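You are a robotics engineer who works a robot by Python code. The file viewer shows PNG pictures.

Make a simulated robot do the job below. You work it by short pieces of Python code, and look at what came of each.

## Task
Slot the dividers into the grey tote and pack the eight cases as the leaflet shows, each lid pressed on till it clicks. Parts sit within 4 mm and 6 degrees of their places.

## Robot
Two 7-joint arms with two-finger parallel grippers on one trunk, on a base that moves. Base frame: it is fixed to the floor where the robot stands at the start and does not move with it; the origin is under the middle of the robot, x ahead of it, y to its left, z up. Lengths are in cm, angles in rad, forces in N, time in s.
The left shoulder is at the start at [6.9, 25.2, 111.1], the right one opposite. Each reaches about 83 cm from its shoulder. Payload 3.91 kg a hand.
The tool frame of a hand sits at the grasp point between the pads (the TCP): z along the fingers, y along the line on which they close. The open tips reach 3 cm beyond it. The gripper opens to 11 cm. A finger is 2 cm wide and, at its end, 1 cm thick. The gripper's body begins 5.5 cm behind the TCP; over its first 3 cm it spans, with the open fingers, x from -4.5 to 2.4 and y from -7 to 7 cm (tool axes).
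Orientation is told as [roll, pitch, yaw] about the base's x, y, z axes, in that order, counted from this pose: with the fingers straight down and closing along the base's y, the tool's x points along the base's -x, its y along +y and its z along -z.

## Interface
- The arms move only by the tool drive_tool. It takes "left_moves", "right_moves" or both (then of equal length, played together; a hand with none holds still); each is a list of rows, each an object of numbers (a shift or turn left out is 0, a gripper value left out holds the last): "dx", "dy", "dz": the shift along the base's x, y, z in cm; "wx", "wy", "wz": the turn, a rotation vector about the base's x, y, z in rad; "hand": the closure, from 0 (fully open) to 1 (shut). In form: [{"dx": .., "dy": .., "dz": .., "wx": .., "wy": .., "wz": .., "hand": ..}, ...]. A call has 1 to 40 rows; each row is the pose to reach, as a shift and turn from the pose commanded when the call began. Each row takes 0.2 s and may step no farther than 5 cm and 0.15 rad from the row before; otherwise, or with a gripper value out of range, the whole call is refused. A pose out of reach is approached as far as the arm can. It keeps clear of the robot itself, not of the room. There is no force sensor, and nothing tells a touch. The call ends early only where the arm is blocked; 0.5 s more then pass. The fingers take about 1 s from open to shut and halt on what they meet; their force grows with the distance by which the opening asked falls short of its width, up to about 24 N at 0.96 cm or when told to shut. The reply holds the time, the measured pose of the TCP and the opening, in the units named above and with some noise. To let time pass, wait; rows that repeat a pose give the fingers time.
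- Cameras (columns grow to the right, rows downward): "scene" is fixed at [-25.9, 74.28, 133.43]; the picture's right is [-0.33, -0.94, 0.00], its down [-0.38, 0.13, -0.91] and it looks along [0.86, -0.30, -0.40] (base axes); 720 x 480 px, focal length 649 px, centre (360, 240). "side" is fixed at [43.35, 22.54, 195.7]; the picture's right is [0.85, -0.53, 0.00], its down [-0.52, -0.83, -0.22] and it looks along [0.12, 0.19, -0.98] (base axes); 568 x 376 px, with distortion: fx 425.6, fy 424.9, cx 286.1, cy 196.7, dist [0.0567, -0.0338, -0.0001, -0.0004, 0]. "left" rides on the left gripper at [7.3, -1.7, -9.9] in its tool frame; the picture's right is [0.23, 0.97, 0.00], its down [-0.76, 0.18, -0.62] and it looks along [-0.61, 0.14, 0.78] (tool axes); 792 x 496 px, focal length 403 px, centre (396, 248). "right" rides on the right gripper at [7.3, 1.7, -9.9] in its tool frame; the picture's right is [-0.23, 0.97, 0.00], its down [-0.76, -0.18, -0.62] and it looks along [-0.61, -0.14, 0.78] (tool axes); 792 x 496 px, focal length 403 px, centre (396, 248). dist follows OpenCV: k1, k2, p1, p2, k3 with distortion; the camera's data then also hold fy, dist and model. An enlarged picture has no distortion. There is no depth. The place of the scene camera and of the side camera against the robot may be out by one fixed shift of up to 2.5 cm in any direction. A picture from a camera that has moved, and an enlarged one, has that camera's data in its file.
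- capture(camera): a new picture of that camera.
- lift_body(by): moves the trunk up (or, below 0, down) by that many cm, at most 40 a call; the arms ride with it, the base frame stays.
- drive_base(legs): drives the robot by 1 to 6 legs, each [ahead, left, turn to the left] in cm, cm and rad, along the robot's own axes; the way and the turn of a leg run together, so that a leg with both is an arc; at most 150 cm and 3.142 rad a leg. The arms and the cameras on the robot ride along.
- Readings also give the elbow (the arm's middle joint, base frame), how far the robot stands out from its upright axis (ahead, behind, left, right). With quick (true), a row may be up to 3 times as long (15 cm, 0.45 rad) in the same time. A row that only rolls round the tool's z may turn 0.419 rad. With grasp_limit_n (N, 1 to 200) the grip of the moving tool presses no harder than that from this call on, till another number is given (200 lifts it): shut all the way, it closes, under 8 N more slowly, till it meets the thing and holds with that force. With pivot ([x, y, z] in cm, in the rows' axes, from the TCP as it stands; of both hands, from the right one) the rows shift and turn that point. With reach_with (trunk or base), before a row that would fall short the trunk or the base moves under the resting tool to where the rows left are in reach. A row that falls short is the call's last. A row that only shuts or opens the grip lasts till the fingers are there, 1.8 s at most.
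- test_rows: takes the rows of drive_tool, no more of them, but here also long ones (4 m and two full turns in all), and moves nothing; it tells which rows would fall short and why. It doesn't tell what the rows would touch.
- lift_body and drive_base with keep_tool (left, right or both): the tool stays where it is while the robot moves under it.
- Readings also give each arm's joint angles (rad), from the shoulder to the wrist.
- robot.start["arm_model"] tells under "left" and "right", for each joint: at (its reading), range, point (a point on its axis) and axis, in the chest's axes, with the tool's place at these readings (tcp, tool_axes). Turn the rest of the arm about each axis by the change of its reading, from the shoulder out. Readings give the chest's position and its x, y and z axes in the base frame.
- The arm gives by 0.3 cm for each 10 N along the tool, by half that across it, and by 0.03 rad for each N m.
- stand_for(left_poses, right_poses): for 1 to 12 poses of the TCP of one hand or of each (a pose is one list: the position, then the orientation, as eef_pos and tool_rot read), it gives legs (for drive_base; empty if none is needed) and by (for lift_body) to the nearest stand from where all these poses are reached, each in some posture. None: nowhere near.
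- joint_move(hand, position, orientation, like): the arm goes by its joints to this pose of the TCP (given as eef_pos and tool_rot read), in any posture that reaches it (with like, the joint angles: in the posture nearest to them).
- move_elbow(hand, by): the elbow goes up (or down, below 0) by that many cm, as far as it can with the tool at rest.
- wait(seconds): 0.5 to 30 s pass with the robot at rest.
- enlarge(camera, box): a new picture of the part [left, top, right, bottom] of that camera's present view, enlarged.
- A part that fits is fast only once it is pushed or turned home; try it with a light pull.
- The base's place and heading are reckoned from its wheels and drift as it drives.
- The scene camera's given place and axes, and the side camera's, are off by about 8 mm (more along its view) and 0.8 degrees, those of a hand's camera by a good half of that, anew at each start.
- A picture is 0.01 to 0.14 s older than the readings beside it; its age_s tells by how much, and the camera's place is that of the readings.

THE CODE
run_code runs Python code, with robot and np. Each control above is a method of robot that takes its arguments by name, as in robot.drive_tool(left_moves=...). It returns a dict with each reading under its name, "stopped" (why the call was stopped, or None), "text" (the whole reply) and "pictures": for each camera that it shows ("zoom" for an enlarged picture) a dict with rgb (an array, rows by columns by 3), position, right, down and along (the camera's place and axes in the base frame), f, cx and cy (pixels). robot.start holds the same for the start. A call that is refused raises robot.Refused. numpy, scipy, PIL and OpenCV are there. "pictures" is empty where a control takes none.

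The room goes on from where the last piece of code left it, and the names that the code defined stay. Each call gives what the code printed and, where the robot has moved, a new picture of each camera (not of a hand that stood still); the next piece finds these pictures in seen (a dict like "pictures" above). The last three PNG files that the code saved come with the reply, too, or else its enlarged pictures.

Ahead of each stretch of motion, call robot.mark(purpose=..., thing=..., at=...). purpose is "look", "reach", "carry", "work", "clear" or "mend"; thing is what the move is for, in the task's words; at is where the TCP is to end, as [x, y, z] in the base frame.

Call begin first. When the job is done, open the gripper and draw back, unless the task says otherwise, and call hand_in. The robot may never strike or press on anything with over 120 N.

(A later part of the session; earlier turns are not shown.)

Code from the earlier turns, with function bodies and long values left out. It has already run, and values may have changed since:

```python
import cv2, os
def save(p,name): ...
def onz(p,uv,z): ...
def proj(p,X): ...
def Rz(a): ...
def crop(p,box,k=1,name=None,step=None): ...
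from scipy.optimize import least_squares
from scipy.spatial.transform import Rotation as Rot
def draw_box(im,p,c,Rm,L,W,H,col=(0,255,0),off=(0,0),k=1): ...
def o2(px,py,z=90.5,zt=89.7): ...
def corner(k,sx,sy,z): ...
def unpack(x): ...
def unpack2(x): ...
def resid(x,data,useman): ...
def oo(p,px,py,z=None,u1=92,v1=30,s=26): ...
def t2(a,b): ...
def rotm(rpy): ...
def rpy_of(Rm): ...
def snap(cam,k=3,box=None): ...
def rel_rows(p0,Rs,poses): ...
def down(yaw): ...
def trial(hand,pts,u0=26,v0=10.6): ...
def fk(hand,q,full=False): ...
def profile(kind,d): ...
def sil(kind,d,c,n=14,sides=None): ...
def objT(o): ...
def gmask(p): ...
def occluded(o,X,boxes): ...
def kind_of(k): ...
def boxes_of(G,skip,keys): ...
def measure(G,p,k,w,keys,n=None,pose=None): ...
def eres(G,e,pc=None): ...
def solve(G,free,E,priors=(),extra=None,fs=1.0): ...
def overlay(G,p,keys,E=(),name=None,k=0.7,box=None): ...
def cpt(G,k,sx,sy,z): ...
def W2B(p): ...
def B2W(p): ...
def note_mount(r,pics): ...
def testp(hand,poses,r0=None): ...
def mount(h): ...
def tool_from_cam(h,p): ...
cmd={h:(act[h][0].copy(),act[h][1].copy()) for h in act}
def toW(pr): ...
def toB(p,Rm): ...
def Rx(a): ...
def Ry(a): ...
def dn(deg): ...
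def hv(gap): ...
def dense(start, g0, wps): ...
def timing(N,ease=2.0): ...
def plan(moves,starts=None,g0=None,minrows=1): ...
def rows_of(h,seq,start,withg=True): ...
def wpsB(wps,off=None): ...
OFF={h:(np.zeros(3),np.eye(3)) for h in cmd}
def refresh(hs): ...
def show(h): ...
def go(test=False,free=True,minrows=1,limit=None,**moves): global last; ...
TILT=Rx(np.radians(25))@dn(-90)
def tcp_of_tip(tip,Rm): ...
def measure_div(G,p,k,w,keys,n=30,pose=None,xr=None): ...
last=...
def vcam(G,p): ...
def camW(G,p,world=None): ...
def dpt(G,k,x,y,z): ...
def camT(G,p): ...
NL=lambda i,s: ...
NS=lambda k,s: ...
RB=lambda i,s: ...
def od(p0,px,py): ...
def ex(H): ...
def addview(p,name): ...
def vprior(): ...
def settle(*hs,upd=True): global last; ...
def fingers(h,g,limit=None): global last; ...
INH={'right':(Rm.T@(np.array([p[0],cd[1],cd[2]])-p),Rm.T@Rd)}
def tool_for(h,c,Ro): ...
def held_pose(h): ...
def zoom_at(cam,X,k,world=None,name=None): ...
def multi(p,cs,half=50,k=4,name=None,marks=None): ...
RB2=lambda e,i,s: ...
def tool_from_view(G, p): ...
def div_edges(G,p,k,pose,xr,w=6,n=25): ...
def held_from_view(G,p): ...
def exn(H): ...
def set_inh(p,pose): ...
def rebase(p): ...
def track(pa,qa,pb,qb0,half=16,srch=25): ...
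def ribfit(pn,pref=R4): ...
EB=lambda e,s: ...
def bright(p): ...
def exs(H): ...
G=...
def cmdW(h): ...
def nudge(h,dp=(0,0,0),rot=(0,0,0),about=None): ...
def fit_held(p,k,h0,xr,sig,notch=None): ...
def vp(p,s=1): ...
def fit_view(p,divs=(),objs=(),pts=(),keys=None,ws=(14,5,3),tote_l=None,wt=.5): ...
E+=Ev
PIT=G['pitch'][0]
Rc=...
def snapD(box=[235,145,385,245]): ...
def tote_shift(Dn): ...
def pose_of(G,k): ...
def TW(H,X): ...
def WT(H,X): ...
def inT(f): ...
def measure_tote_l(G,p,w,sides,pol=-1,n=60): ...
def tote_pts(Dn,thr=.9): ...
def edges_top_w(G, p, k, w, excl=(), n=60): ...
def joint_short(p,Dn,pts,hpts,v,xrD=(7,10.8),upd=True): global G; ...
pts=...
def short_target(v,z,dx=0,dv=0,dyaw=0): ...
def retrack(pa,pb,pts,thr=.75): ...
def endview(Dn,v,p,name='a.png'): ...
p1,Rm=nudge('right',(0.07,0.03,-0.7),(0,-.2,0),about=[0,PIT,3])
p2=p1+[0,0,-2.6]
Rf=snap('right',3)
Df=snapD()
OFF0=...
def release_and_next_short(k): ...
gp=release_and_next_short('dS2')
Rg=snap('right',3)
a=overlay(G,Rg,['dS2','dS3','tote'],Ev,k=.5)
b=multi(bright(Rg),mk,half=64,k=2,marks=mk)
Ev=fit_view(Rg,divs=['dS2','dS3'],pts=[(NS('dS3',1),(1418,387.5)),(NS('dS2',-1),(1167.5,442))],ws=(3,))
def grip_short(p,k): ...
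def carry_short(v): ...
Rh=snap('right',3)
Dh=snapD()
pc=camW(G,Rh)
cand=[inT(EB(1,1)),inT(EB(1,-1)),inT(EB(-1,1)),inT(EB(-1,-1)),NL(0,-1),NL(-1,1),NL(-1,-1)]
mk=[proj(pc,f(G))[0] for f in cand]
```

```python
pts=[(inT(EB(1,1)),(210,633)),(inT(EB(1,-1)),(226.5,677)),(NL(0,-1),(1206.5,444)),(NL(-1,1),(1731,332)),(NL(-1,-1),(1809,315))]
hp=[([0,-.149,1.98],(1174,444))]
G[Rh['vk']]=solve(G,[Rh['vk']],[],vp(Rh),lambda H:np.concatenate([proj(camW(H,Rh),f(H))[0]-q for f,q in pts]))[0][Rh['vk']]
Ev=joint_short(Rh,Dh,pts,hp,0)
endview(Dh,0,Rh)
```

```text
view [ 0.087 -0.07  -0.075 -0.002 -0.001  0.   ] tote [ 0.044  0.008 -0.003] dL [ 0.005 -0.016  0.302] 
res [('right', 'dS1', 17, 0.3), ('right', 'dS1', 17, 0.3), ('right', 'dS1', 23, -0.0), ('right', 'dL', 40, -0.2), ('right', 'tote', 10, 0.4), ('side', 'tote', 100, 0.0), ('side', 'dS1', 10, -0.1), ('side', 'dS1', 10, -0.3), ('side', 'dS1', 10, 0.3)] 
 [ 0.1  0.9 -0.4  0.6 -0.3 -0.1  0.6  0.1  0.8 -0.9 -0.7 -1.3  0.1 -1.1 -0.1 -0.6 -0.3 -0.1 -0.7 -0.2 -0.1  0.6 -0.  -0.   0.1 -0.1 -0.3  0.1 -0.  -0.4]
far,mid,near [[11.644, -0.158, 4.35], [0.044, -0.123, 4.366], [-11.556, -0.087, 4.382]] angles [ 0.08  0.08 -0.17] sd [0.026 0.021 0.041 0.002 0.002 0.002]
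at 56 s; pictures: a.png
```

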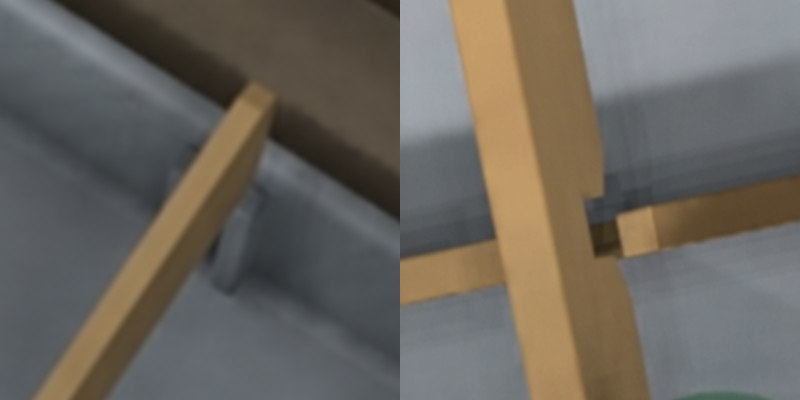

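```python
p1,Rm=nudge('right',(-0.04,0.115,-0.36),(0,0,0.17),about=TW(G,[0,0,4.3]))
go(right=[dict(p=p1,R=Rm,v=.3)],minrows=2);settle('right',upd=False)
Ri=snap('right',3);addview(Ri,'Ri');Di=snapD();G[Ri['vk']]=G[Rh['vk']]*.5
pts2=retrack(Rh,Ri,pts[:2]+pts[3:]);print(len(pts2))
Ev=joint_short(Ri,Di,pts2,hp,0)
endview(Di,0,Ri)
```

```text
rows 3 t 56.4 chest [23.59, 22.5, 111.84]
right act W [-3.282 -0.02   8.951] rpy [  0.44  24.95 179.83] act-cmd [-0.102 -0.256 -0.101] [-0.04 -0.05 -0.17] gap 0.23 q [2.396, 0.12, -1.709, 2.239, -1.759, 1.518, 2.1]
right act W [-3.292 -0.012  8.971] rpy [  0.41  24.95 179.85] act-cmd [-0.112 -0.248 -0.08 ] [-0.02 -0.05 -0.14] gap 0.23 q [2.396, 0.12, -1.707, 2.239, -1.759, 1.518, 2.1]
4
view [ 0.106  0.083  0.068  0.001 -0.002  0.   ] tote [ 0.045  0.005 -0.003] dL [0.004 0.049 0.309] 
res [('right', 'dS1', 17, 0.3), ('right', 'dS1', 17, 0.3), ('right', 'dS1', 23, -0.0), ('right', 'dL', 40, -0.1), ('right', 'tote', 3, 3.1), ('side', 'tote', 99, 0.0), ('side', 'dS1', 10, -0.2), ('side', 'dS1', 10, -0.3), ('side', 'dS1', 10, 0.2)] 
 [ 0.1  1.  -0.3  0.6 -0.3 -0.1  0.7 -0.2  0.4 -0.5 -0.3 -0.9  0.  -0.7 -0.3  0.1 -0.1  0.   0.1 -0.   0.  -0.   0.1  0.4 -0.   0.1 -0.  -0.3]
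far,mid,near [[11.622, 0.032, 3.941], [0.022, 0.063, 3.932], [-11.578, 0.094, 3.923]] angles [ 0.23 -0.04 -0.15] sd [0.027 0.022 0.047 0.002 0.003 0.002]
at 57 s; pictures: scene, right, side, a.png
```

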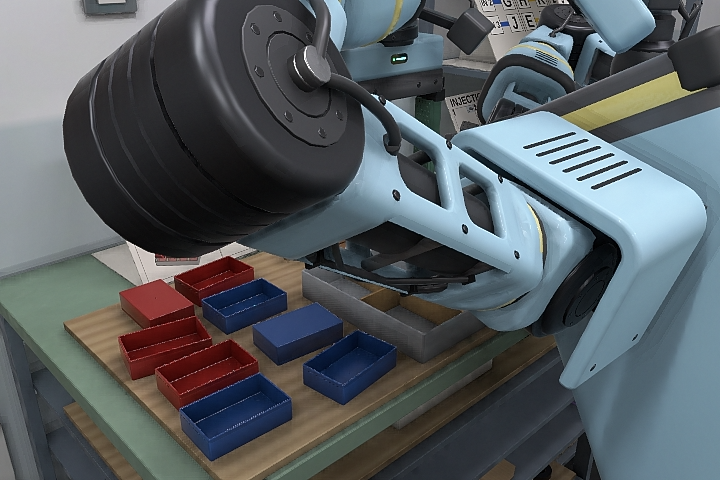

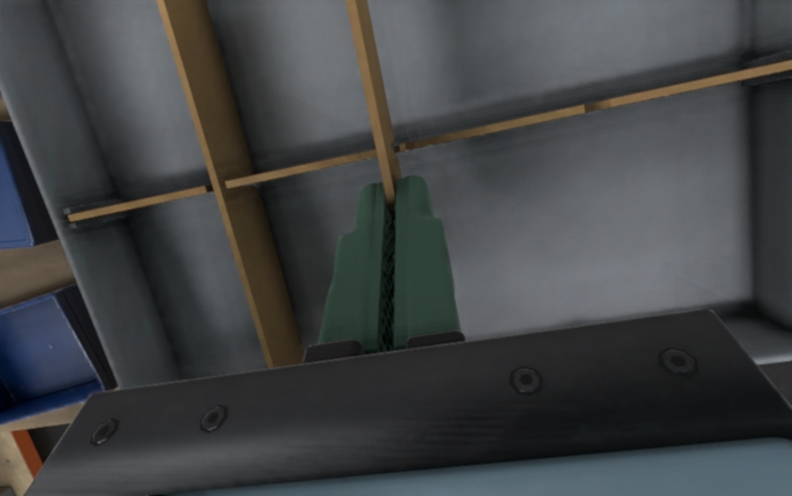

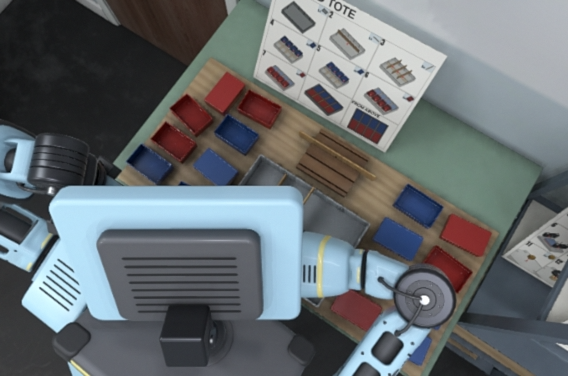

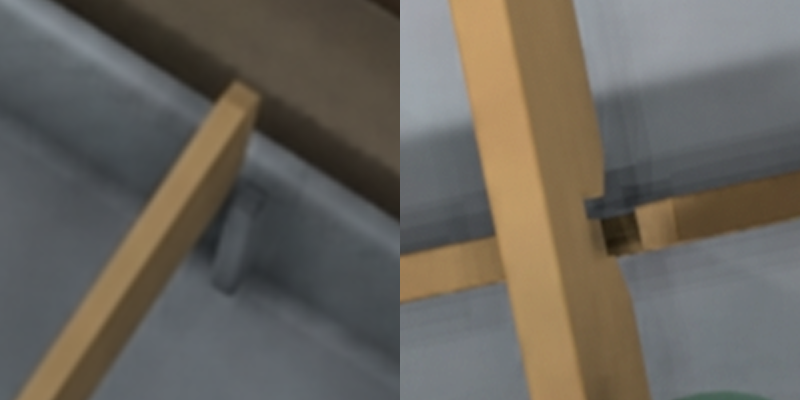

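```python
robot.mark(purpose='work',thing='short divider',at=W2B(cmdW('right')[0]-[0,0,3.6]).tolist())
p1,Rm=nudge('right',(0.0,-0.03,-0.08),(0,0,.12),about=TW(G,[0,0,4]));p2=p1-[0,0,.7]
go(right=[dict(p=p1,R=Rm,v=.15,b=0.02),dict(p=p2,v=.4)]);settle('right',upd=False)
Rj=snap('right',3);addview(Rj,'Rj');Dj=snapD();G[Rj['vk']]=G[Rh['vk']]*.5
pts2=retrack(Rh,Rj,pts[:2]+pts[3:],.85);print(len(pts2))
Ev=joint_short(Rj,Dj,pts2,[],0)
endview(Dj,0,Rj)
```

```text
rows 4 t 58.0 chest [23.59, 22.49, 111.85]
right act W [-3.452  0.042  8.269] rpy [   0.36   25.53 -179.8 ] act-cmd [-0.272 -0.157 -0.003] [ 0.04 -0.63  0.11] gap 0.23 q [2.384, 0.115, -1.726, 2.25, -1.791, 1.515, 2.112]
right act W [-3.444  0.049  8.262] rpy [   0.37   25.44 -179.8 ] act-cmd [-0.264 -0.15  -0.009] [ 0.02 -0.54  0.1 ] gap 0.23 q [2.384, 0.115, -1.726, 2.25, -1.789, 1.515, 2.112]
4
view [ 0.155  0.037  0.122 -0.003 -0.001  0.   ] tote [ 0.045  0.009 -0.003] dL [-0.002  0.063  0.27 ] 
res [('right', 'dS1', 18, -0.1), ('right', 'dS1', 17, -0.0), ('right', 'dS1', 23, -0.1), ('right', 'dL', 39, -0.1), ('right', 'tote', 6, 0.7), ('side', 'tote', 99, 0.0), ('side', 'dS1', 10, -0.1), ('side', 'dS1', 10, -0.4), ('side', 'dS1', 10, 0.5)] 
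 [-0.   0.9 -0.4  0.6 -0.4 -0.1  0.6 -0.3  0.8 -0.6 -8.6  1.2  8.1 -2.9  0.  -0.1 -0.   0.  -0.   0.3 -0.1  0.5 -1.3 -0.1 -0.3 -0.7]
far,mid,near [[11.552, 0.12, 3.4], [-0.047, 0.038, 3.299], [-11.647, -0.044, 3.198]] angles [ 0.06 -0.5   0.4 ] sd [0.053 0.023 0.048 0.002 0.003 0.002]
at 59 s; pictures: scene, right, side, a.png
```

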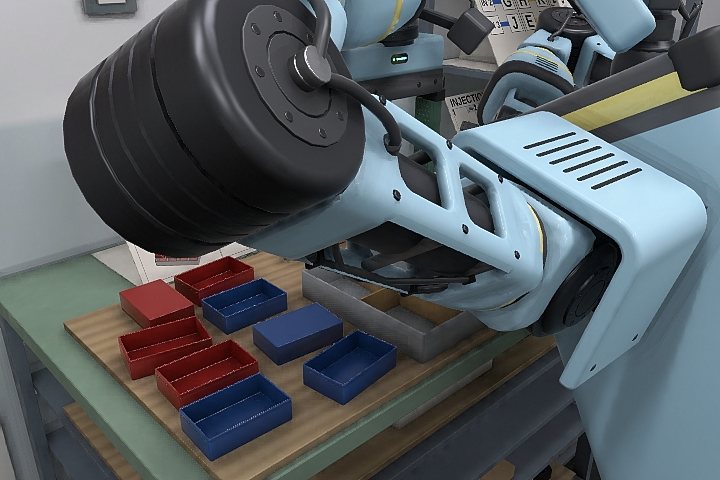

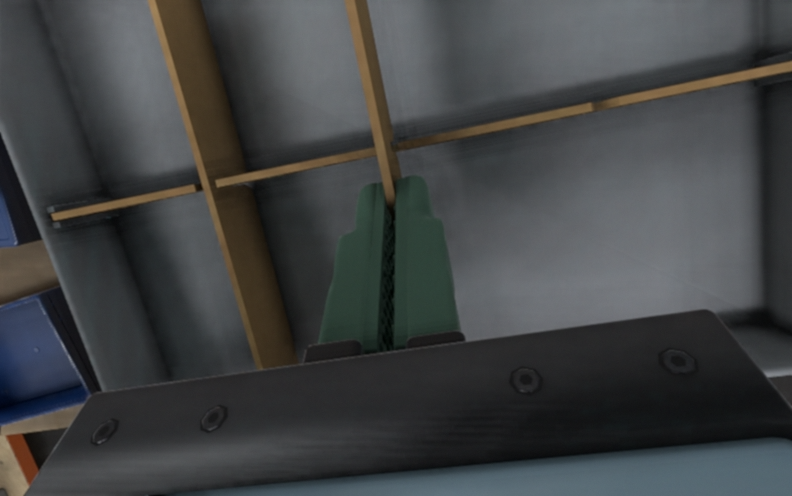

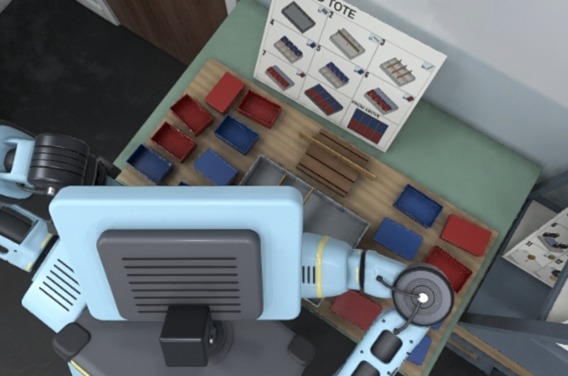

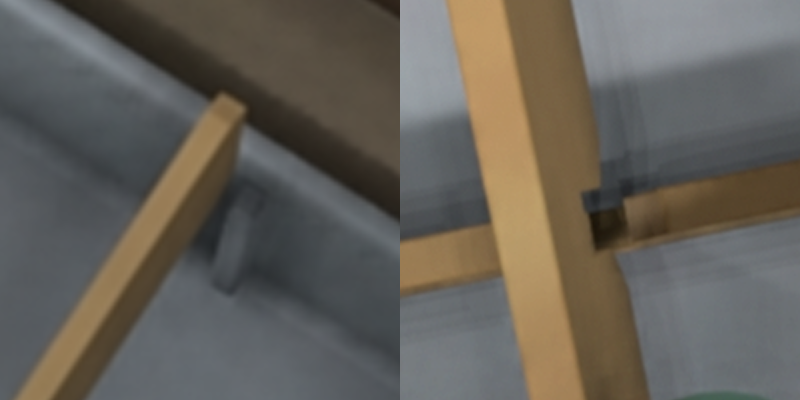

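```python
INH_keep=INH['right']
def joint_short(p,Dn,pts,hpts,v,xrD=(7,10.8),upd=True,ps=.002):
    global G
    P=tote_pts(Dn)+[(p,f,q) for f,q in pts];inh=INH['right']
    def ex_(H):
        cams={id(p):camW(H,p),id(Dn):camW(H,Dn)};Rm,c=objT(H['held'])
        o=[(proj(cams[id(pp)],f(H))[0]-q)*(2 if pp is Dn else 1) for pp,f,q in P]+[proj(cams[id(p)],Rm@np.array(X)+c)[0]-q for X,q in hpts]
        o=np.concatenate(o);o=[np.sign(o)*np.sqrt(4*np.log1p(o**2/4))]
        pt,Rt=tool_from_view(H,p);dt=Rt.T@(c-pt)-inh[0];dr=Rot.from_matrix(inh[1].T@Rt.T@Rm).as_rotvec()
        o+=[dt/[.05,.1,.03],dr/[.01,ps,.01]]
        dl=WT(H,H['dL'][:3]);o.append(np.array([dl[0]/.04,dl[1]/.05,(dl[2]-.29)/.03,H['dL'][3]/.01,H['dL'][4]/.0005,(H['dL'][5]-np.pi/2-H['tote'][2])/.003]))
        return np.concatenate(o)
    G['held']=held_from_view(G,p)
    for w in(8,4,3):
        Ev=div_edges(G,p,'dS1',G['held'],(0.7,6),w+2)+edges_top_w(G,p,'dL',w)+[e for e in [measure(G,p,'tote',w,['tote'],n=60),measure(G,Dn,'tote',3,['tote'],n=60)] if e]
        if xrD: Ev+=[dict(e,wt=1.5) for e in div_edges(G,Dn,'dS1',G['held'],xrD,min(w,3),n=10)]
        Ev=[dict(e,wt=e.get('wt',1)*.6) for e in Ev]
        G,SD=solve(G,[p['vk'],'held','dL','tote'],Ev,vp(p)+[('tote',G['tote'].copy(),np.array([.1,.1,.005]))],ex_)
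    Rm,c=objT(G['held']);l=11.6;ends=[WT(G,Rm@np.array([x,0,0])+c)-[0,v,0] for x in(l,0,-l)]
    print('view',G[p['vk']],'tote',G['tote'],'dL',WT(G,G['dL'][:3]),'\nres',[(e['p']['cam'],e['k'],len(e['q']),round(float(np.median(eres(G,e))),1)) for e in Ev],'\n',ex_(G).round(1))
    print('far,mid,near',np.array(ends).round(3).tolist(),'angles',np.degrees(G['held'][3:]-[0,0,G['tote'][2]]).round(2),'sd',SD['held'])
    if upd: set_inh(p,G['held'])
    return Ev
pc=camW(G,Rj);mk=[proj(pc,f(G))[0] for f,q in pts]
multi(bright(Rj),[(mk[0]+mk[1])/2,mk[2]-[20,0],(mk[3]+mk[4])/2],half=50,k=4,marks=mk+[q for f,q in pts2],name='a.png')
Ev=joint_short(Rj,Dj,pts2[:2],[],0,ps=.02,upd=False)
```

```text
view [ 0.147  0.009  0.032  0.001 -0.001 -0.   ] tote [ 0.044  0.004 -0.003] dL [-0.009  0.     0.29 ] 
res [('right', 'dS1', 18, -0.1), ('right', 'dS1', 17, -0.0), ('right', 'dS1', 23, 0.0), ('right', 'dL', 39, -0.0), ('right', 'tote', 6, 0.8), ('side', 'tote', 99, -0.0), ('side', 'dS1', 10, -0.1), ('side', 'dS1', 10, -0.3), ('side', 'dS1', 10, 0.2)] 
 [ 0.   1.  -0.3  0.6 -0.3 -0.1  0.5 -0.3  0.7 -0.4  0.  -0.  -0.1 -0.  -0.1 -0.1 -0.2  0.  -0.  -0.2 -0.  -0.9]
far,mid,near [[11.543, 0.136, 3.335], [-0.056, 0.073, 3.216], [-11.655, 0.011, 3.097]] angles [ 0.24 -0.59  0.31] sd [0.053 0.025 0.049 0.002 0.019 0.003]
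at 59 s; pictures: a.png
```

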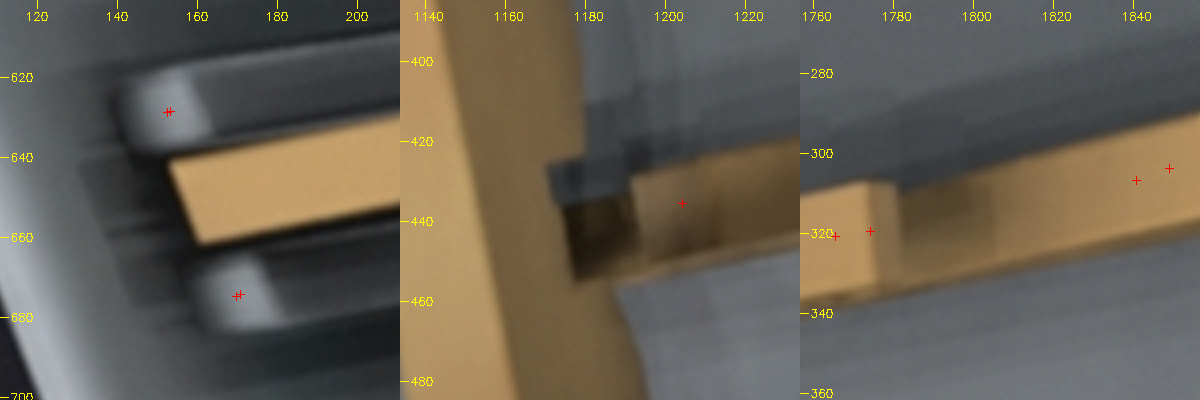

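```python
robot.mark(purpose='mend',thing='short divider',at=W2B(cmdW('right')[0]-[0,0,.6]).tolist())
p0,R0_=nudge('right',(0,0,0.35));p1,Rm=nudge('right',(0.03,-0.07,0.45),(0,0,-.28),about=TW(G,[0,0,3.3]));p2=p1-[0,0,1.1]
go(right=[dict(p=p0,R=R0_,v=.35,b=0.02),dict(p=p1,R=Rm,v=.12,b=0.02),dict(p=p2,v=.35)]);settle('right',upd=False)
Rk=snap('right',3);addview(Rk,'Rk');Dk=snapD();G[Rk['vk']]=G[Rh['vk']]*.5
pts2=retrack(Rh,Rk,pts[:2],.8);print(len(pts2))
Ev=joint_short(Rk,Dk,pts2,[],0,ps=.02,upd=False)
endview(Dk,0,Rk)
```

```text
rows 7 t 60.3 chest [23.59, 22.49, 111.84]
right act W [-3.286  0.061  7.717] rpy [  0.55  25.43 179.89] act-cmd [-0.137 -0.084  0.096] [-0.15 -0.53 -0.01] gap 0.23 q [2.374, 0.108, -1.737, 2.244, -1.803, 1.517, 2.122]
right act W [-3.132  0.038  7.67 ] rpy [  0.52  25.4  179.84] act-cmd [ 0.017 -0.107  0.049] [-0.12 -0.49 -0.04] gap 0.23 q [2.372, 0.11, -1.737, 2.244, -1.803, 1.517, 2.121]
2
view [-0.026  0.003  0.077  0.001  0.001  0.   ] tote [ 0.042  0.038 -0.004] dL [ 0.004 -0.     0.29 ] 
res [('right', 'dS1', 18, -0.2), ('right', 'dS1', 17, -0.2), ('right', 'dS1', 23, -0.1), ('right', 'dL', 38, -0.0), ('right', 'tote', 6, 0.9), ('side', 'tote', 99, 0.0), ('side', 'dS1', 10, -0.0), ('side', 'dS1', 10, -0.4), ('side', 'dS1', 10, 0.3)] 
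 [ 0.   1.  -0.3  0.2 -0.2  0.2  0.5 -0.3  0.8 -0.1  0.1 -0.1 -0.2 -0.4 -0.5  0.3  0.1 -0.   0.   0.1 -0.  -0.5]
far,mid,near [[11.655, 0.037, 2.868], [0.057, 0.006, 2.673], [-11.542, -0.025, 2.477]] angles [-0.07 -0.96  0.15] sd [0.053 0.025 0.048 0.002 0.019 0.003]
at 61 s; pictures: scene, right, side, a.png
```

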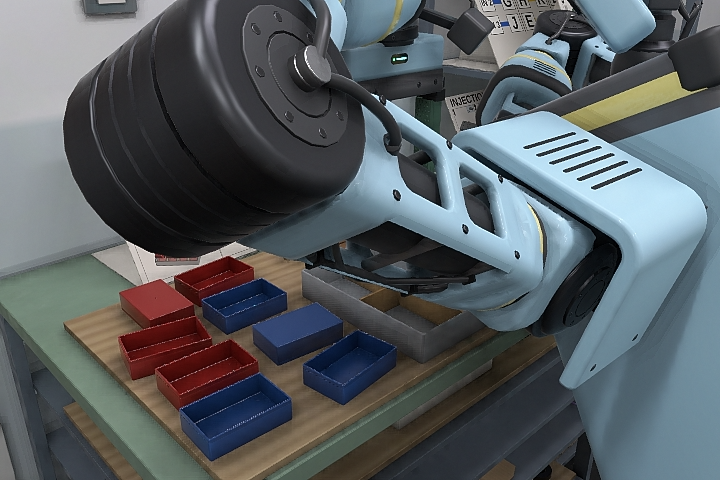

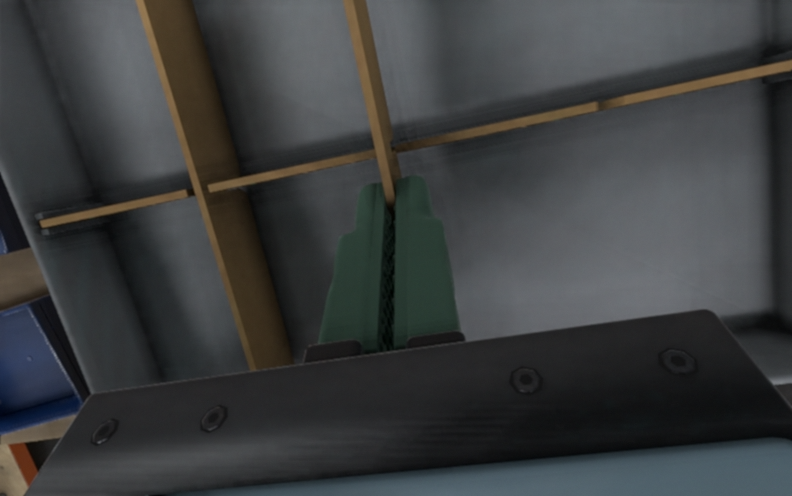

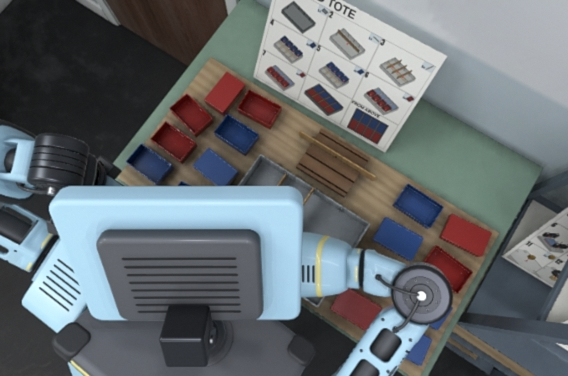

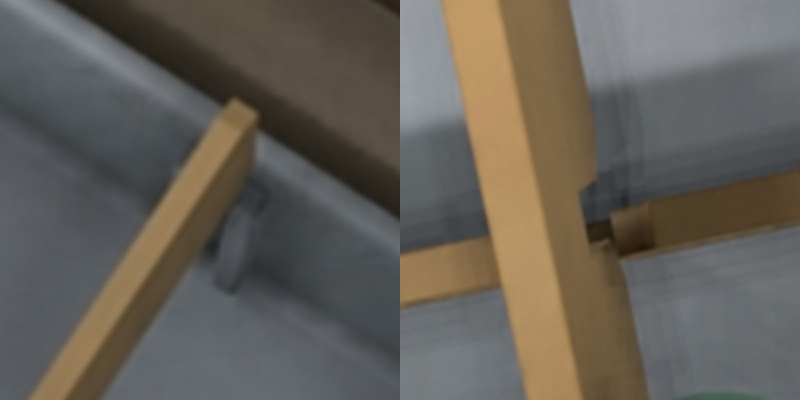

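```python
zl=zoom_at('left',TW(G,[8,0,5]),5);zl2=zoom_at('left',TW(G,[-8,0,5]),4);zs=zoom_at('scene',TW(G,[-8,0,5]),6)
q=proj(camW(G,Dk),TW(G,[11.3,0,4.5]))[0]
row=np.hstack([crop(bright(D_),[q[0]-30,q[1]-36,q[0]+30,q[1]+30],6,None,10) for D_ in(Dh,Di,Dj,Dk)])
save(row,'a.png')
save(np.hstack([cv2.resize(bright(z)['rgb'],(560,360)) for z in(zl,zl2,zs)]),'b.png')
save(np.hstack([crop(bright(p),[1110,340,1230,560],3,None,20) for p in(Rh,Ri,Rj,Rk)]),'c.png')
```

```text
at 61 s; pictures: a.png, b.png, c.png
```

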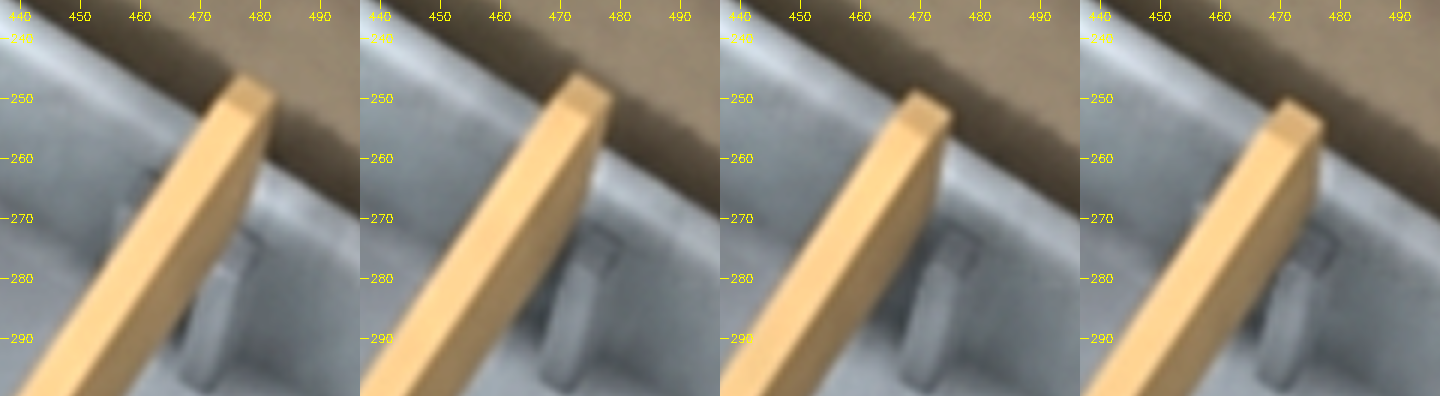

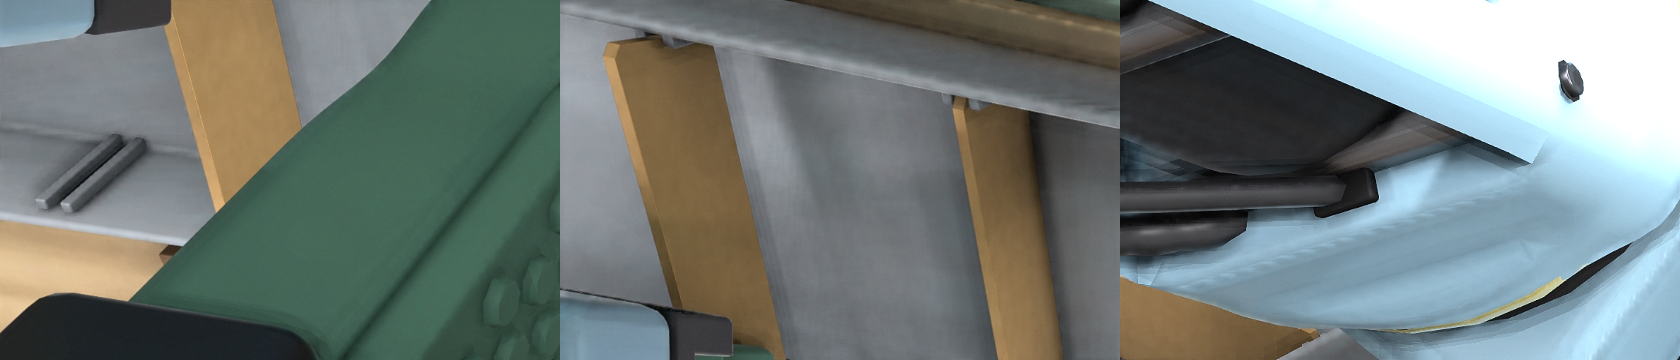

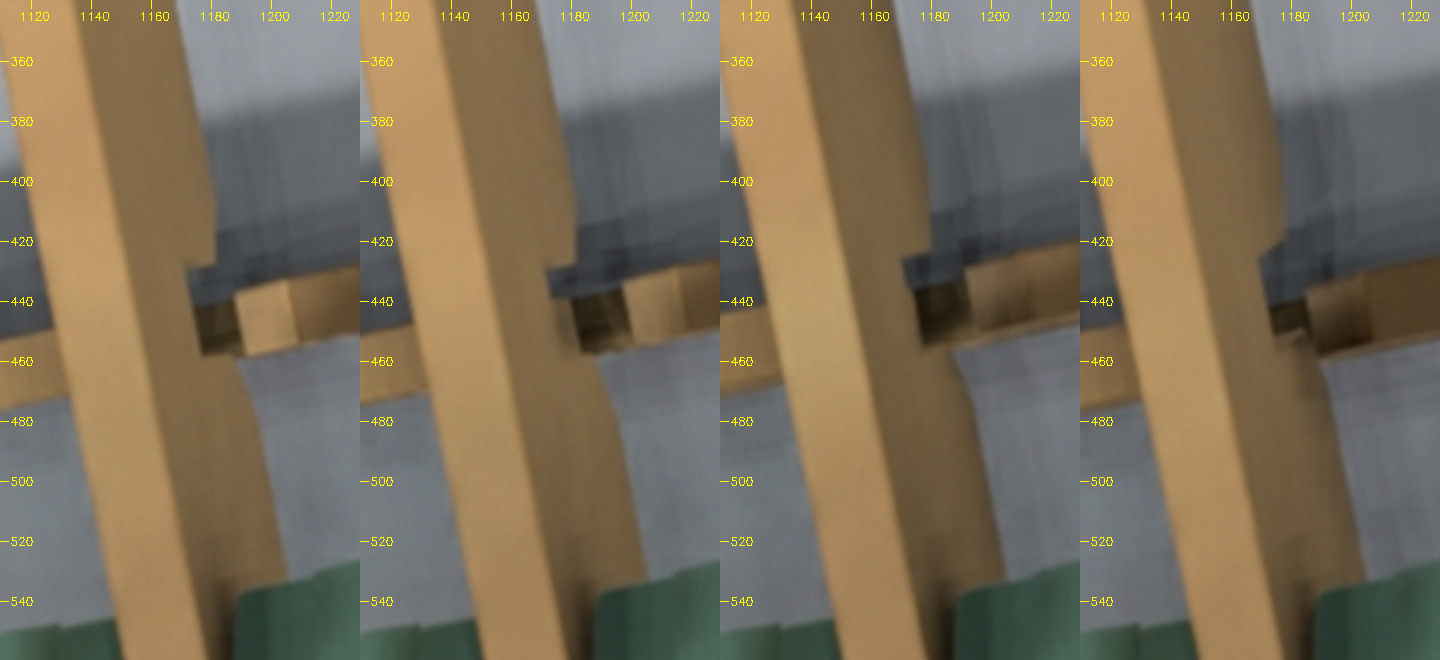

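```python
zl2['vk']='v_zl2';G['v_zl2']=np.zeros(6)
def dpix(D_,dx): return np.array(dx)
q=proj(camW(G,Dk),TW(G,[11.3,0,4.5]))[0]
# calibrate the corner's place on the divider from the free pose in Di
INH_now=INH['right'];INH['right']=INH_keep;hj=held_from_view(G,Rj);INH['right']=INH_now
hi=np.r_[TW(G,[0.022,0.063,3.932]),np.radians([.23,-.04,-.15+np.degrees(G['tote'][2])])]
hh=np.r_[TW(G,[0.044,-0.123,4.366]),np.radians([.08,.08,-.17+np.degrees(G['tote'][2])])]
for hpose,D_,qq in((hi,Di,(475.3,247.8)),(hh,Dh,(479.3,248))):
    Rm,c=objT(hpose);f=lambda x:proj(camW(G,D_),Rm@np.array([x[0],x[1],3.55])+c)[0]-qq
    print(least_squares(f,[11.6,0]).x)
pc=camW(G,zl2);Rm,c=objT(G['held'])
mk=[proj(pc,inT(RB2(-1,i,s))(G))[0] for i in(0,1) for s in(1,-1)]
im=crop(bright(zl2),[20,20,300,160],5,None,20);im2=crop(bright(zl2),[500,100,660,200],4,None,20)
save(im,'a.png');save(im2,'b.png');print(np.array(mk))
```

```text
[11.547 -0.025]
[11.499 -0.019]
[[155.365  55.596]
 [115.867  47.697]
 [587.873 142.093]
 [550.64  134.647]]
at 61 s; pictures: a.png, b.png
```

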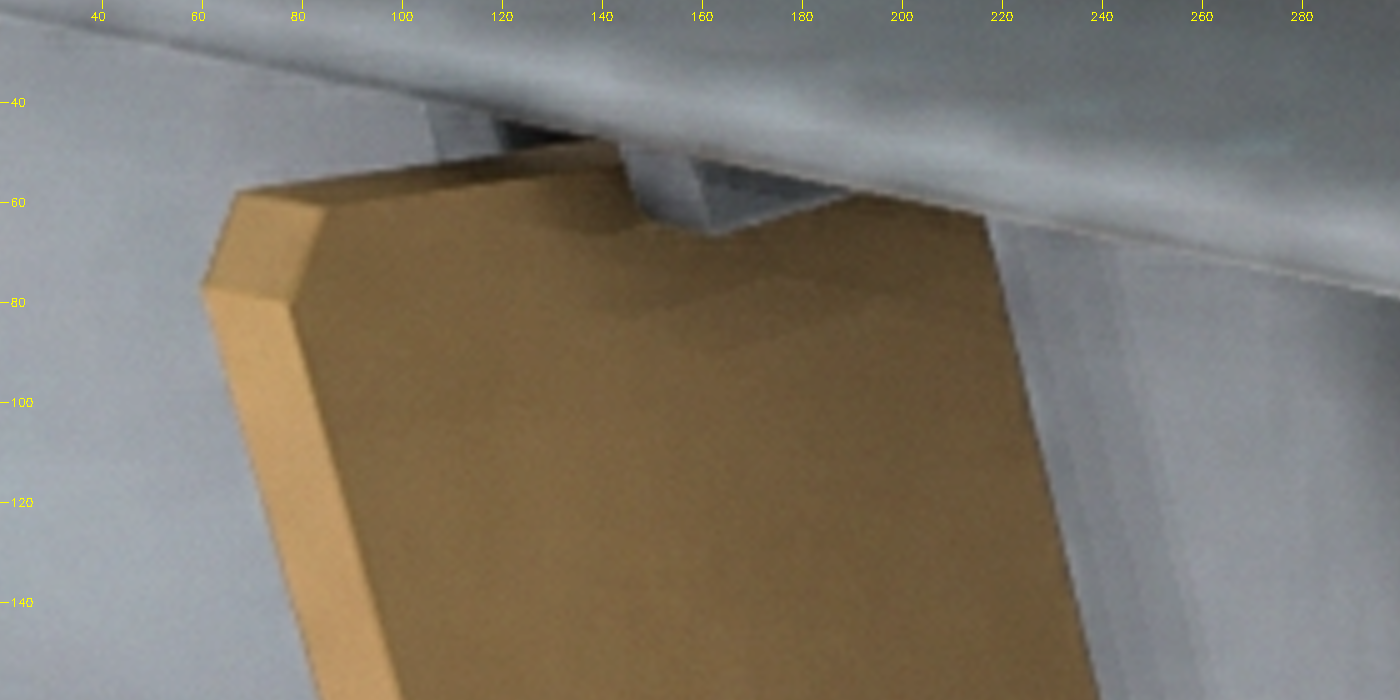

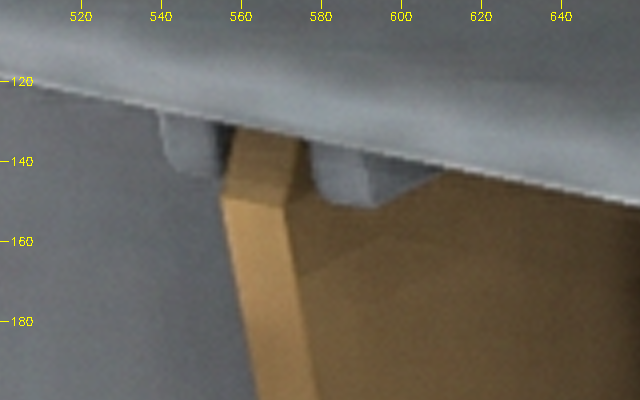

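```python
rp=[(inT(RB2(-1,0,1)),(152,55)),(inT(RB2(-1,0,-1)),(112,46.5)),(inT(RB2(-1,1,1)),(584.5,141.5)),(inT(RB2(-1,1,-1)),(545.5,134))]
G['v_zl2']=solve(G,['v_zl2'],[],vp(zl2),lambda H:np.concatenate([proj(camW(H,zl2),f(H))[0]-q for f,q in rp]))[0]['v_zl2']
pc=camW(G,zl2);print('dS1 corner',WT(G,onz(pc,(563.5,149.5),4.23))-[0,PIT,0])
def exk(H):
    Rm,c=objT(H['held']);o=[]
    o.append((proj(camW(H,zl2),Rm@np.array([-11.15,0,3.95])+c)[0]-(69,78.5))/2)
    o.append((proj(camW(H,Dk),Rm@np.array([11.53,-.02,3.55])+c)[0]-(473.5,252.5))/.5)
    o.append(proj(camW(H,Rk),Rm@np.array([0,-.149,1.98])+c)[0]-(1171.5,441))
    pt,Rt=tool_from_view(H,Rk);t0,Rr0=INH_keep
    pad=np.array([0,0,2.2]);loc0=Rr0.T@(pad-t0);o.append((Rt.T@(Rm@loc0+c-pt)-pad)/.08)
    return np.concatenate(o)
for w in(5,3):
    Eh=div_edges(G,Rk,'dS1',G['held'],(.7,6),w)+div_edges(G,Dk,'dS1',G['held'],(7,10.8),3,n=10)
    G,SD=solve(G,['held'],Eh,[],exk)
Rm,c=objT(G['held']);print([WT(G,Rm@np.array([x,0,z])+c).round(3).tolist() for x,z in((11.58,.45),(11.15,0),(0,0),(0,2),(-11.58,.45))],np.degrees(G['held'][3:]),SD['held'],exk(G),[np.median(eres(G,e)).round(1) for e in Eh])
```

```text
dS1 corner [-11.323   0.085   4.23 ]
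[[11.734, -0.041, 4.261], [11.345, -0.039, 3.774], [0.24, -0.007, 2.781], [0.062, -0.009, 4.773], [-11.334, 0.026, 2.198]] [ 0.085 -5.109 -0.379] [0.014 0.007 0.055 0.001 0.006 0.001] [ 0.511  2.785  1.322  0.159  0.488  1.166 -1.17  -0.078  0.653] [np.float64(0.1), np.float64(0.1), np.float64(-0.0), np.float64(-0.3), np.float64(-0.2), np.float64(0.3)]
at 61 s; pictures: none, as the robot has not moved
```

```python
def delta_to(h,cur,tgt):
    Rc_,cc=objT(cur);Rt_,ct=objT(tgt);Q=Rt_@Rc_.T;p,Rm=cmdW(h);return ct+Q@(p-cc),Q@Rm
cur=G['held'].copy();set_inh(Rk,cur);cur[4]+=np.radians(.45);cur[2]-=.04
A=np.r_[TW(G,[.06,0,3.1]),cur[3],np.radians(-2.6),G['tote'][2]-.001];Bt=np.r_[TW(G,[0,0,2.55]),cur[3],0,G['tote'][2]-.001]
pA,RA=delta_to('right',cur,A);pB,RB_=delta_to('right',cur,Bt)
go(right=[dict(p=pA,R=RA,v=.3,b=.1),dict(p=pB,R=RB_,v=.35)]);settle('right',upd=False)
Rl=snap('right',3);addview(Rl,'Rl');Dl=snapD();G[Rl['vk']]=G[Rh['vk']]*.5
pc=camW(G,Rl);pts2=retrack(Rk,Rl,pts2,.7);print(len(pts2))
Ev=joint_short(Rl,Dl,pts2,[([0,-.149,1.98],(1171.5,441))],0,ps=.004,upd=False)
endview(Dl,0,Rl)
```

```text
rows 5 t 62.0 chest [23.61, 22.5, 111.84]
right act W [-2.902  0.051  7.724] rpy [   0.21   20.16 -179.83] act-cmd [ 0.076 -0.094  0.025] [0.14 0.09 0.31] gap 0.23 q [2.346, 0.145, -1.71, 2.206, -1.731, 1.489, 2.035]
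right act W [-2.927  0.077  7.712] rpy [   0.21   20.19 -179.83] act-cmd [ 0.051 -0.068  0.013] [0.14 0.05 0.31] gap 0.23 q [2.346, 0.143, -1.71, 2.206, -1.731, 1.489, 2.037]
2
view [-0.036 -0.042 -0.015 -0.     0.001 -0.   ] tote [ 0.043  0.041 -0.004] dL [0.003 0.    0.29 ] 
res [('right', 'dS1', 17, -0.1), ('right', 'dS1', 17, -0.1), ('right', 'dS1', 21, 0.1), ('right', 'dL', 38, -0.1), ('right', 'tote', 6, 0.8), ('side', 'tote', 100, 0.0), ('side', 'dS1', 10, -0.2), ('side', 'dS1', 10, -0.4), ('side', 'dS1', 10, 0.2)] 
 [ 0.1  1.  -0.3  0.4 -0.3  0.   0.5 -0.5  1.3 -0.2 -0.5  0.2  0.3 -0.1 -0.   0.1  0.  -0.   0.1  0.  -0.   0.1 -0.   0.1]
far,mid,near [[11.581, 0.069, 2.42], [-0.018, 0.018, 2.443], [-11.618, -0.033, 2.467]] angles [0.32 0.11 0.25] sd [0.029 0.024 0.046 0.002 0.004 0.002]
at 63 s; pictures: scene, right, side, a.png
```

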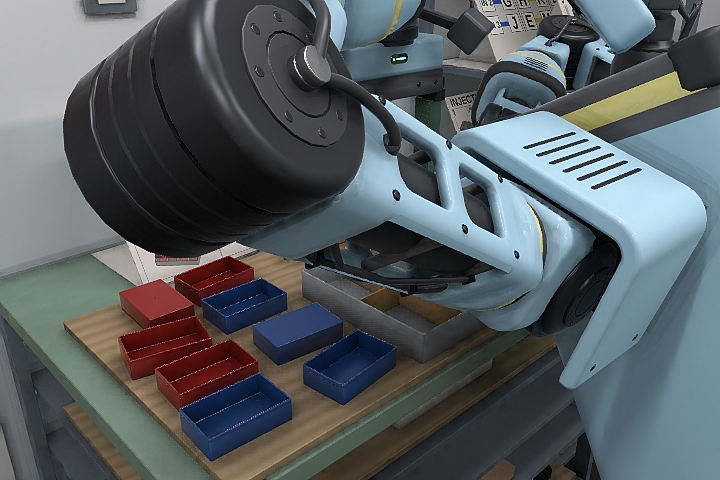

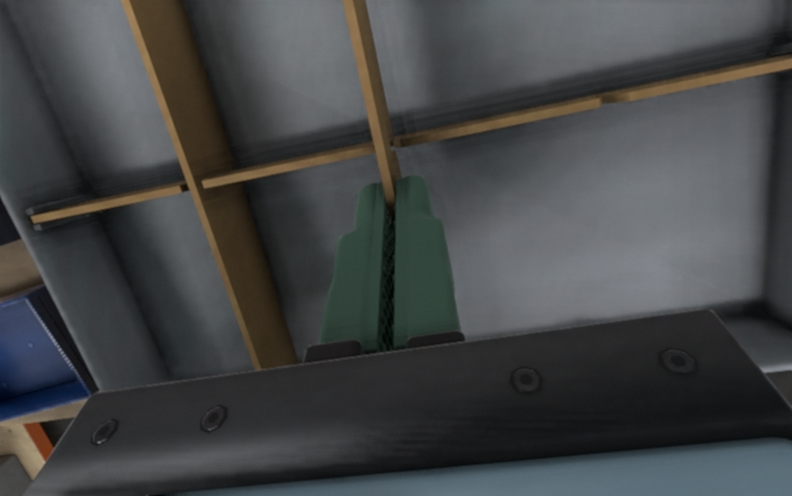

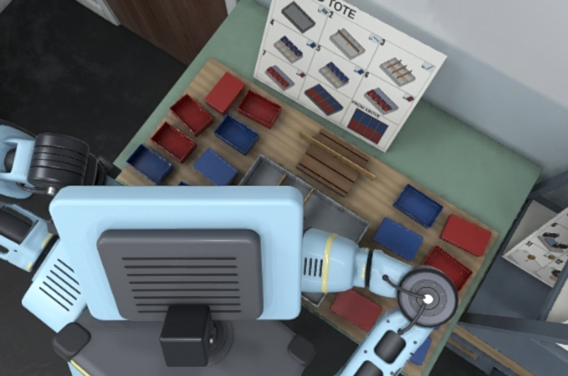

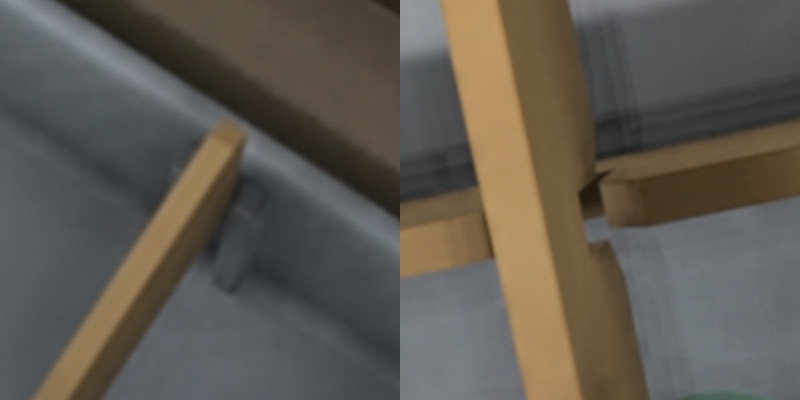

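```python
robot.mark(purpose='work',thing='short divider',at=W2B(cmdW('right')[0]-[0,0,2.2]).tolist())
p1,Rm=nudge('right',(0.02,-0.02,-2.6))
go(right=[dict(p=p1,R=Rm,v=.6)]);settle('right',upd=False)
Rm_=snap('right',3);addview(Rm_,'Rm');Dm=snapD()
Ev=joint_short(Rm_,Dm,[],[([0,-.149,1.98],(1171.5,441))],0,ps=.004,upd=False,xrD=(7.5,10.5))
endview(Dm,0,Rm_)
```

```text
rows 6 t 64.0 chest [23.28, 22.35, 112.26]
right act W [-3.023  0.011  5.448] rpy [   0.28   20.06 -179.86] act-cmd [-0.064 -0.113  0.349] [0.08 0.18 0.26] gap 0.23 q [2.3, 0.131, -1.772, 2.204, -1.803, 1.461, 2.059]
right act W [-3.034  0.008  5.448] rpy [   0.27   20.07 -179.88] act-cmd [-0.075 -0.116  0.349] [0.09 0.18 0.24] gap 0.23 q [2.3, 0.131, -1.772, 2.204, -1.803, 1.461, 2.059]
view [ 0.     0.013  0.001  0.001 -0.     0.   ] tote [ 0.042  0.04  -0.004] dL [0.   0.   0.29] 
res [('right', 'dS1', 17, -0.3), ('right', 'dS1', 17, -0.3), ('right', 'dS1', 21, -0.1), ('side', 'tote', 100, 0.0), ('side', 'dS1', 10, -0.4), ('side', 'dS1', 10, -0.6), ('side', 'dS1', 10, 0.3)] 
 [ 0.   0.9 -0.2  0.4 -0.2  0.1  0.1  0.   0.3  0.1 -0.1 -0.5 -0.  -0.1  0.   0.   0.   0.  -0.  -0. ]
far,mid,near [[11.514, 0.028, 0.156], [-0.086, -0.009, 0.192], [-11.685, -0.046, 0.229]] angles [-0.02  0.18  0.18] sd [0.087 0.026 0.086 0.002 0.004 0.003]
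at 64 s; pictures: scene, right, side, a.png
```

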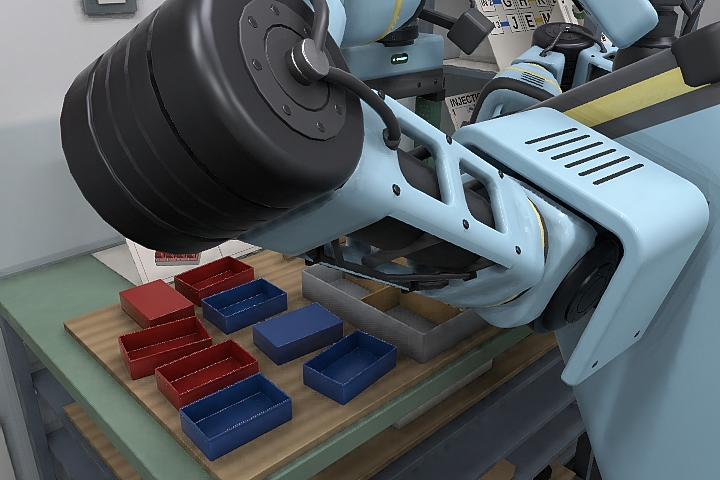

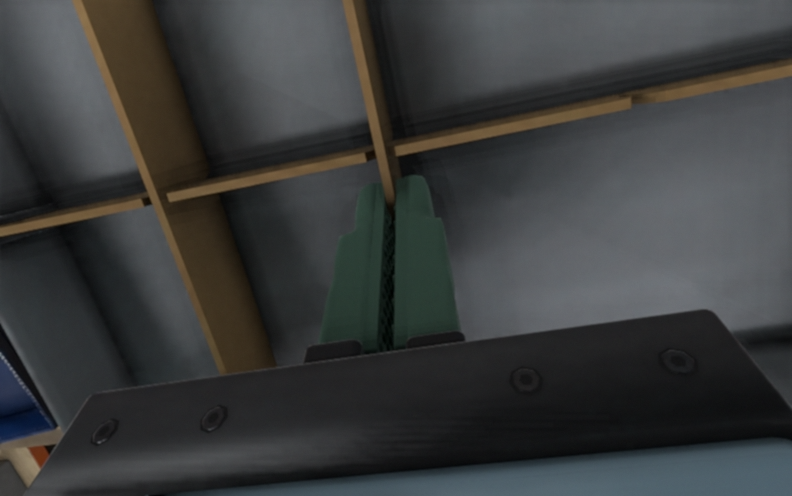

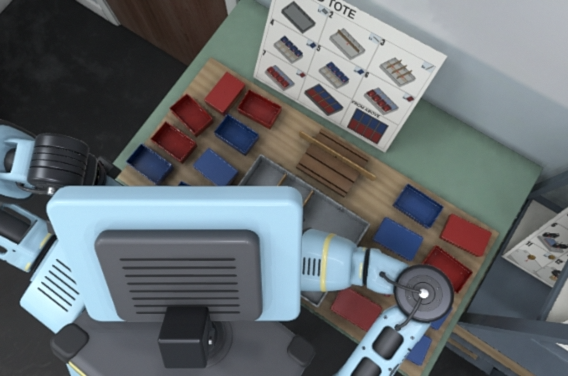

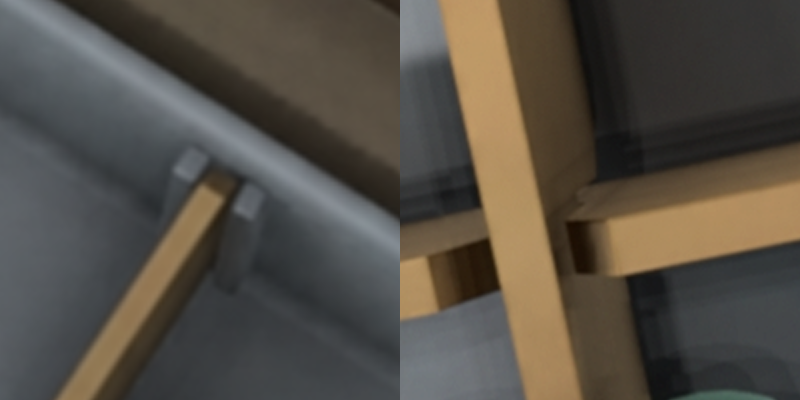

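```python
_snap0=snap
def snap(cam,k=3,box=None):
    m=_snap0(cam,k,box)
    if cam in('left','right'): m['eef']=(np.array(last[cam+'_eef_pos']),rotm(last[cam+'_tool_rot']));m['cmd']=(cmd[cam][0].copy(),cmd[cam][1].copy());m['q']=last[cam+'_joint angles'];m['gap']=last[cam+'_finger_gap']
    return m
G['dS2_rack']=pose_of(G,'dS2').copy()
for e in E:
    if e['k']=='dS2': e['key']='dS2_rack'
G['dS2']=np.r_[TW(G,[0,0,.28]),0,0,G['tote'][2]]
INH['right']=INH_keep
OFF0['right']=(Rz(G['w1'][2])@np.array([.03,.08,0.02]),Rot.from_rotvec(Rz(G['w1'][2])@np.radians([-.05,-.25,.25])).as_matrix())
gp=release_and_next_short('dS3')
Rn=snap('right',3);addview(Rn,'Rn')
Ev=fit_view(Rn,divs=['dS3'],ws=(16,6,3))
pc=camW(G,Rn);mk=[proj(pc,NS('dS3',-1)(G))[0]]
a=overlay(G,Rn,['dS3','tote'],Ev,k=.5);b=multi(bright(Rn),mk,half=64,k=4,marks=mk)
save(np.hstack([a[:512],b]),'a.png');print(gp)
```

```text
rows 2 t 65.1 chest [23.31, 22.37, 112.23]
right act W [-3.011  0.047  5.58 ] rpy [   0.17   20.08 -179.84] act-cmd [-0.052 -0.078  0.13 ] [0.18 0.16 0.32] gap 1.52 q [2.302, 0.133, -1.77, 2.206, -1.801, 1.463, 2.059]
rows 18 t 69.0 chest [23.52, 22.46, 112.01]
right act W [22.8   -3.178  5.475] rpy [  0.09  25.29 -89.54] act-cmd [-0.124 -0.019 -0.014] [0.34 0.17 0.17] gap 1.54 q [2.03, 0.264, -1.527, 1.154, -1.323, 1.255, -0.777]
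right act W [22.802 -3.177  5.525] rpy [  0.11  25.29 -89.55] act-cmd [-0.122 -0.018  0.036] [0.34 0.15 0.15] gap 1.54 q [2.03, 0.265, -1.527, 1.155, -1.323, 1.255, -0.775]
view [-0.036 -0.     0.001 -0.     0.    -0.002] sd [0.025 0.08  0.077 0.002 0.002 0.001] [('dS3', 47, 0.35)]  
tool [22.756 -3.176  5.527] [  0.09  25.28 -89.7 ]
[22.894 -3.239  5.469]
at 70 s; pictures: scene, right, side, a.png
```

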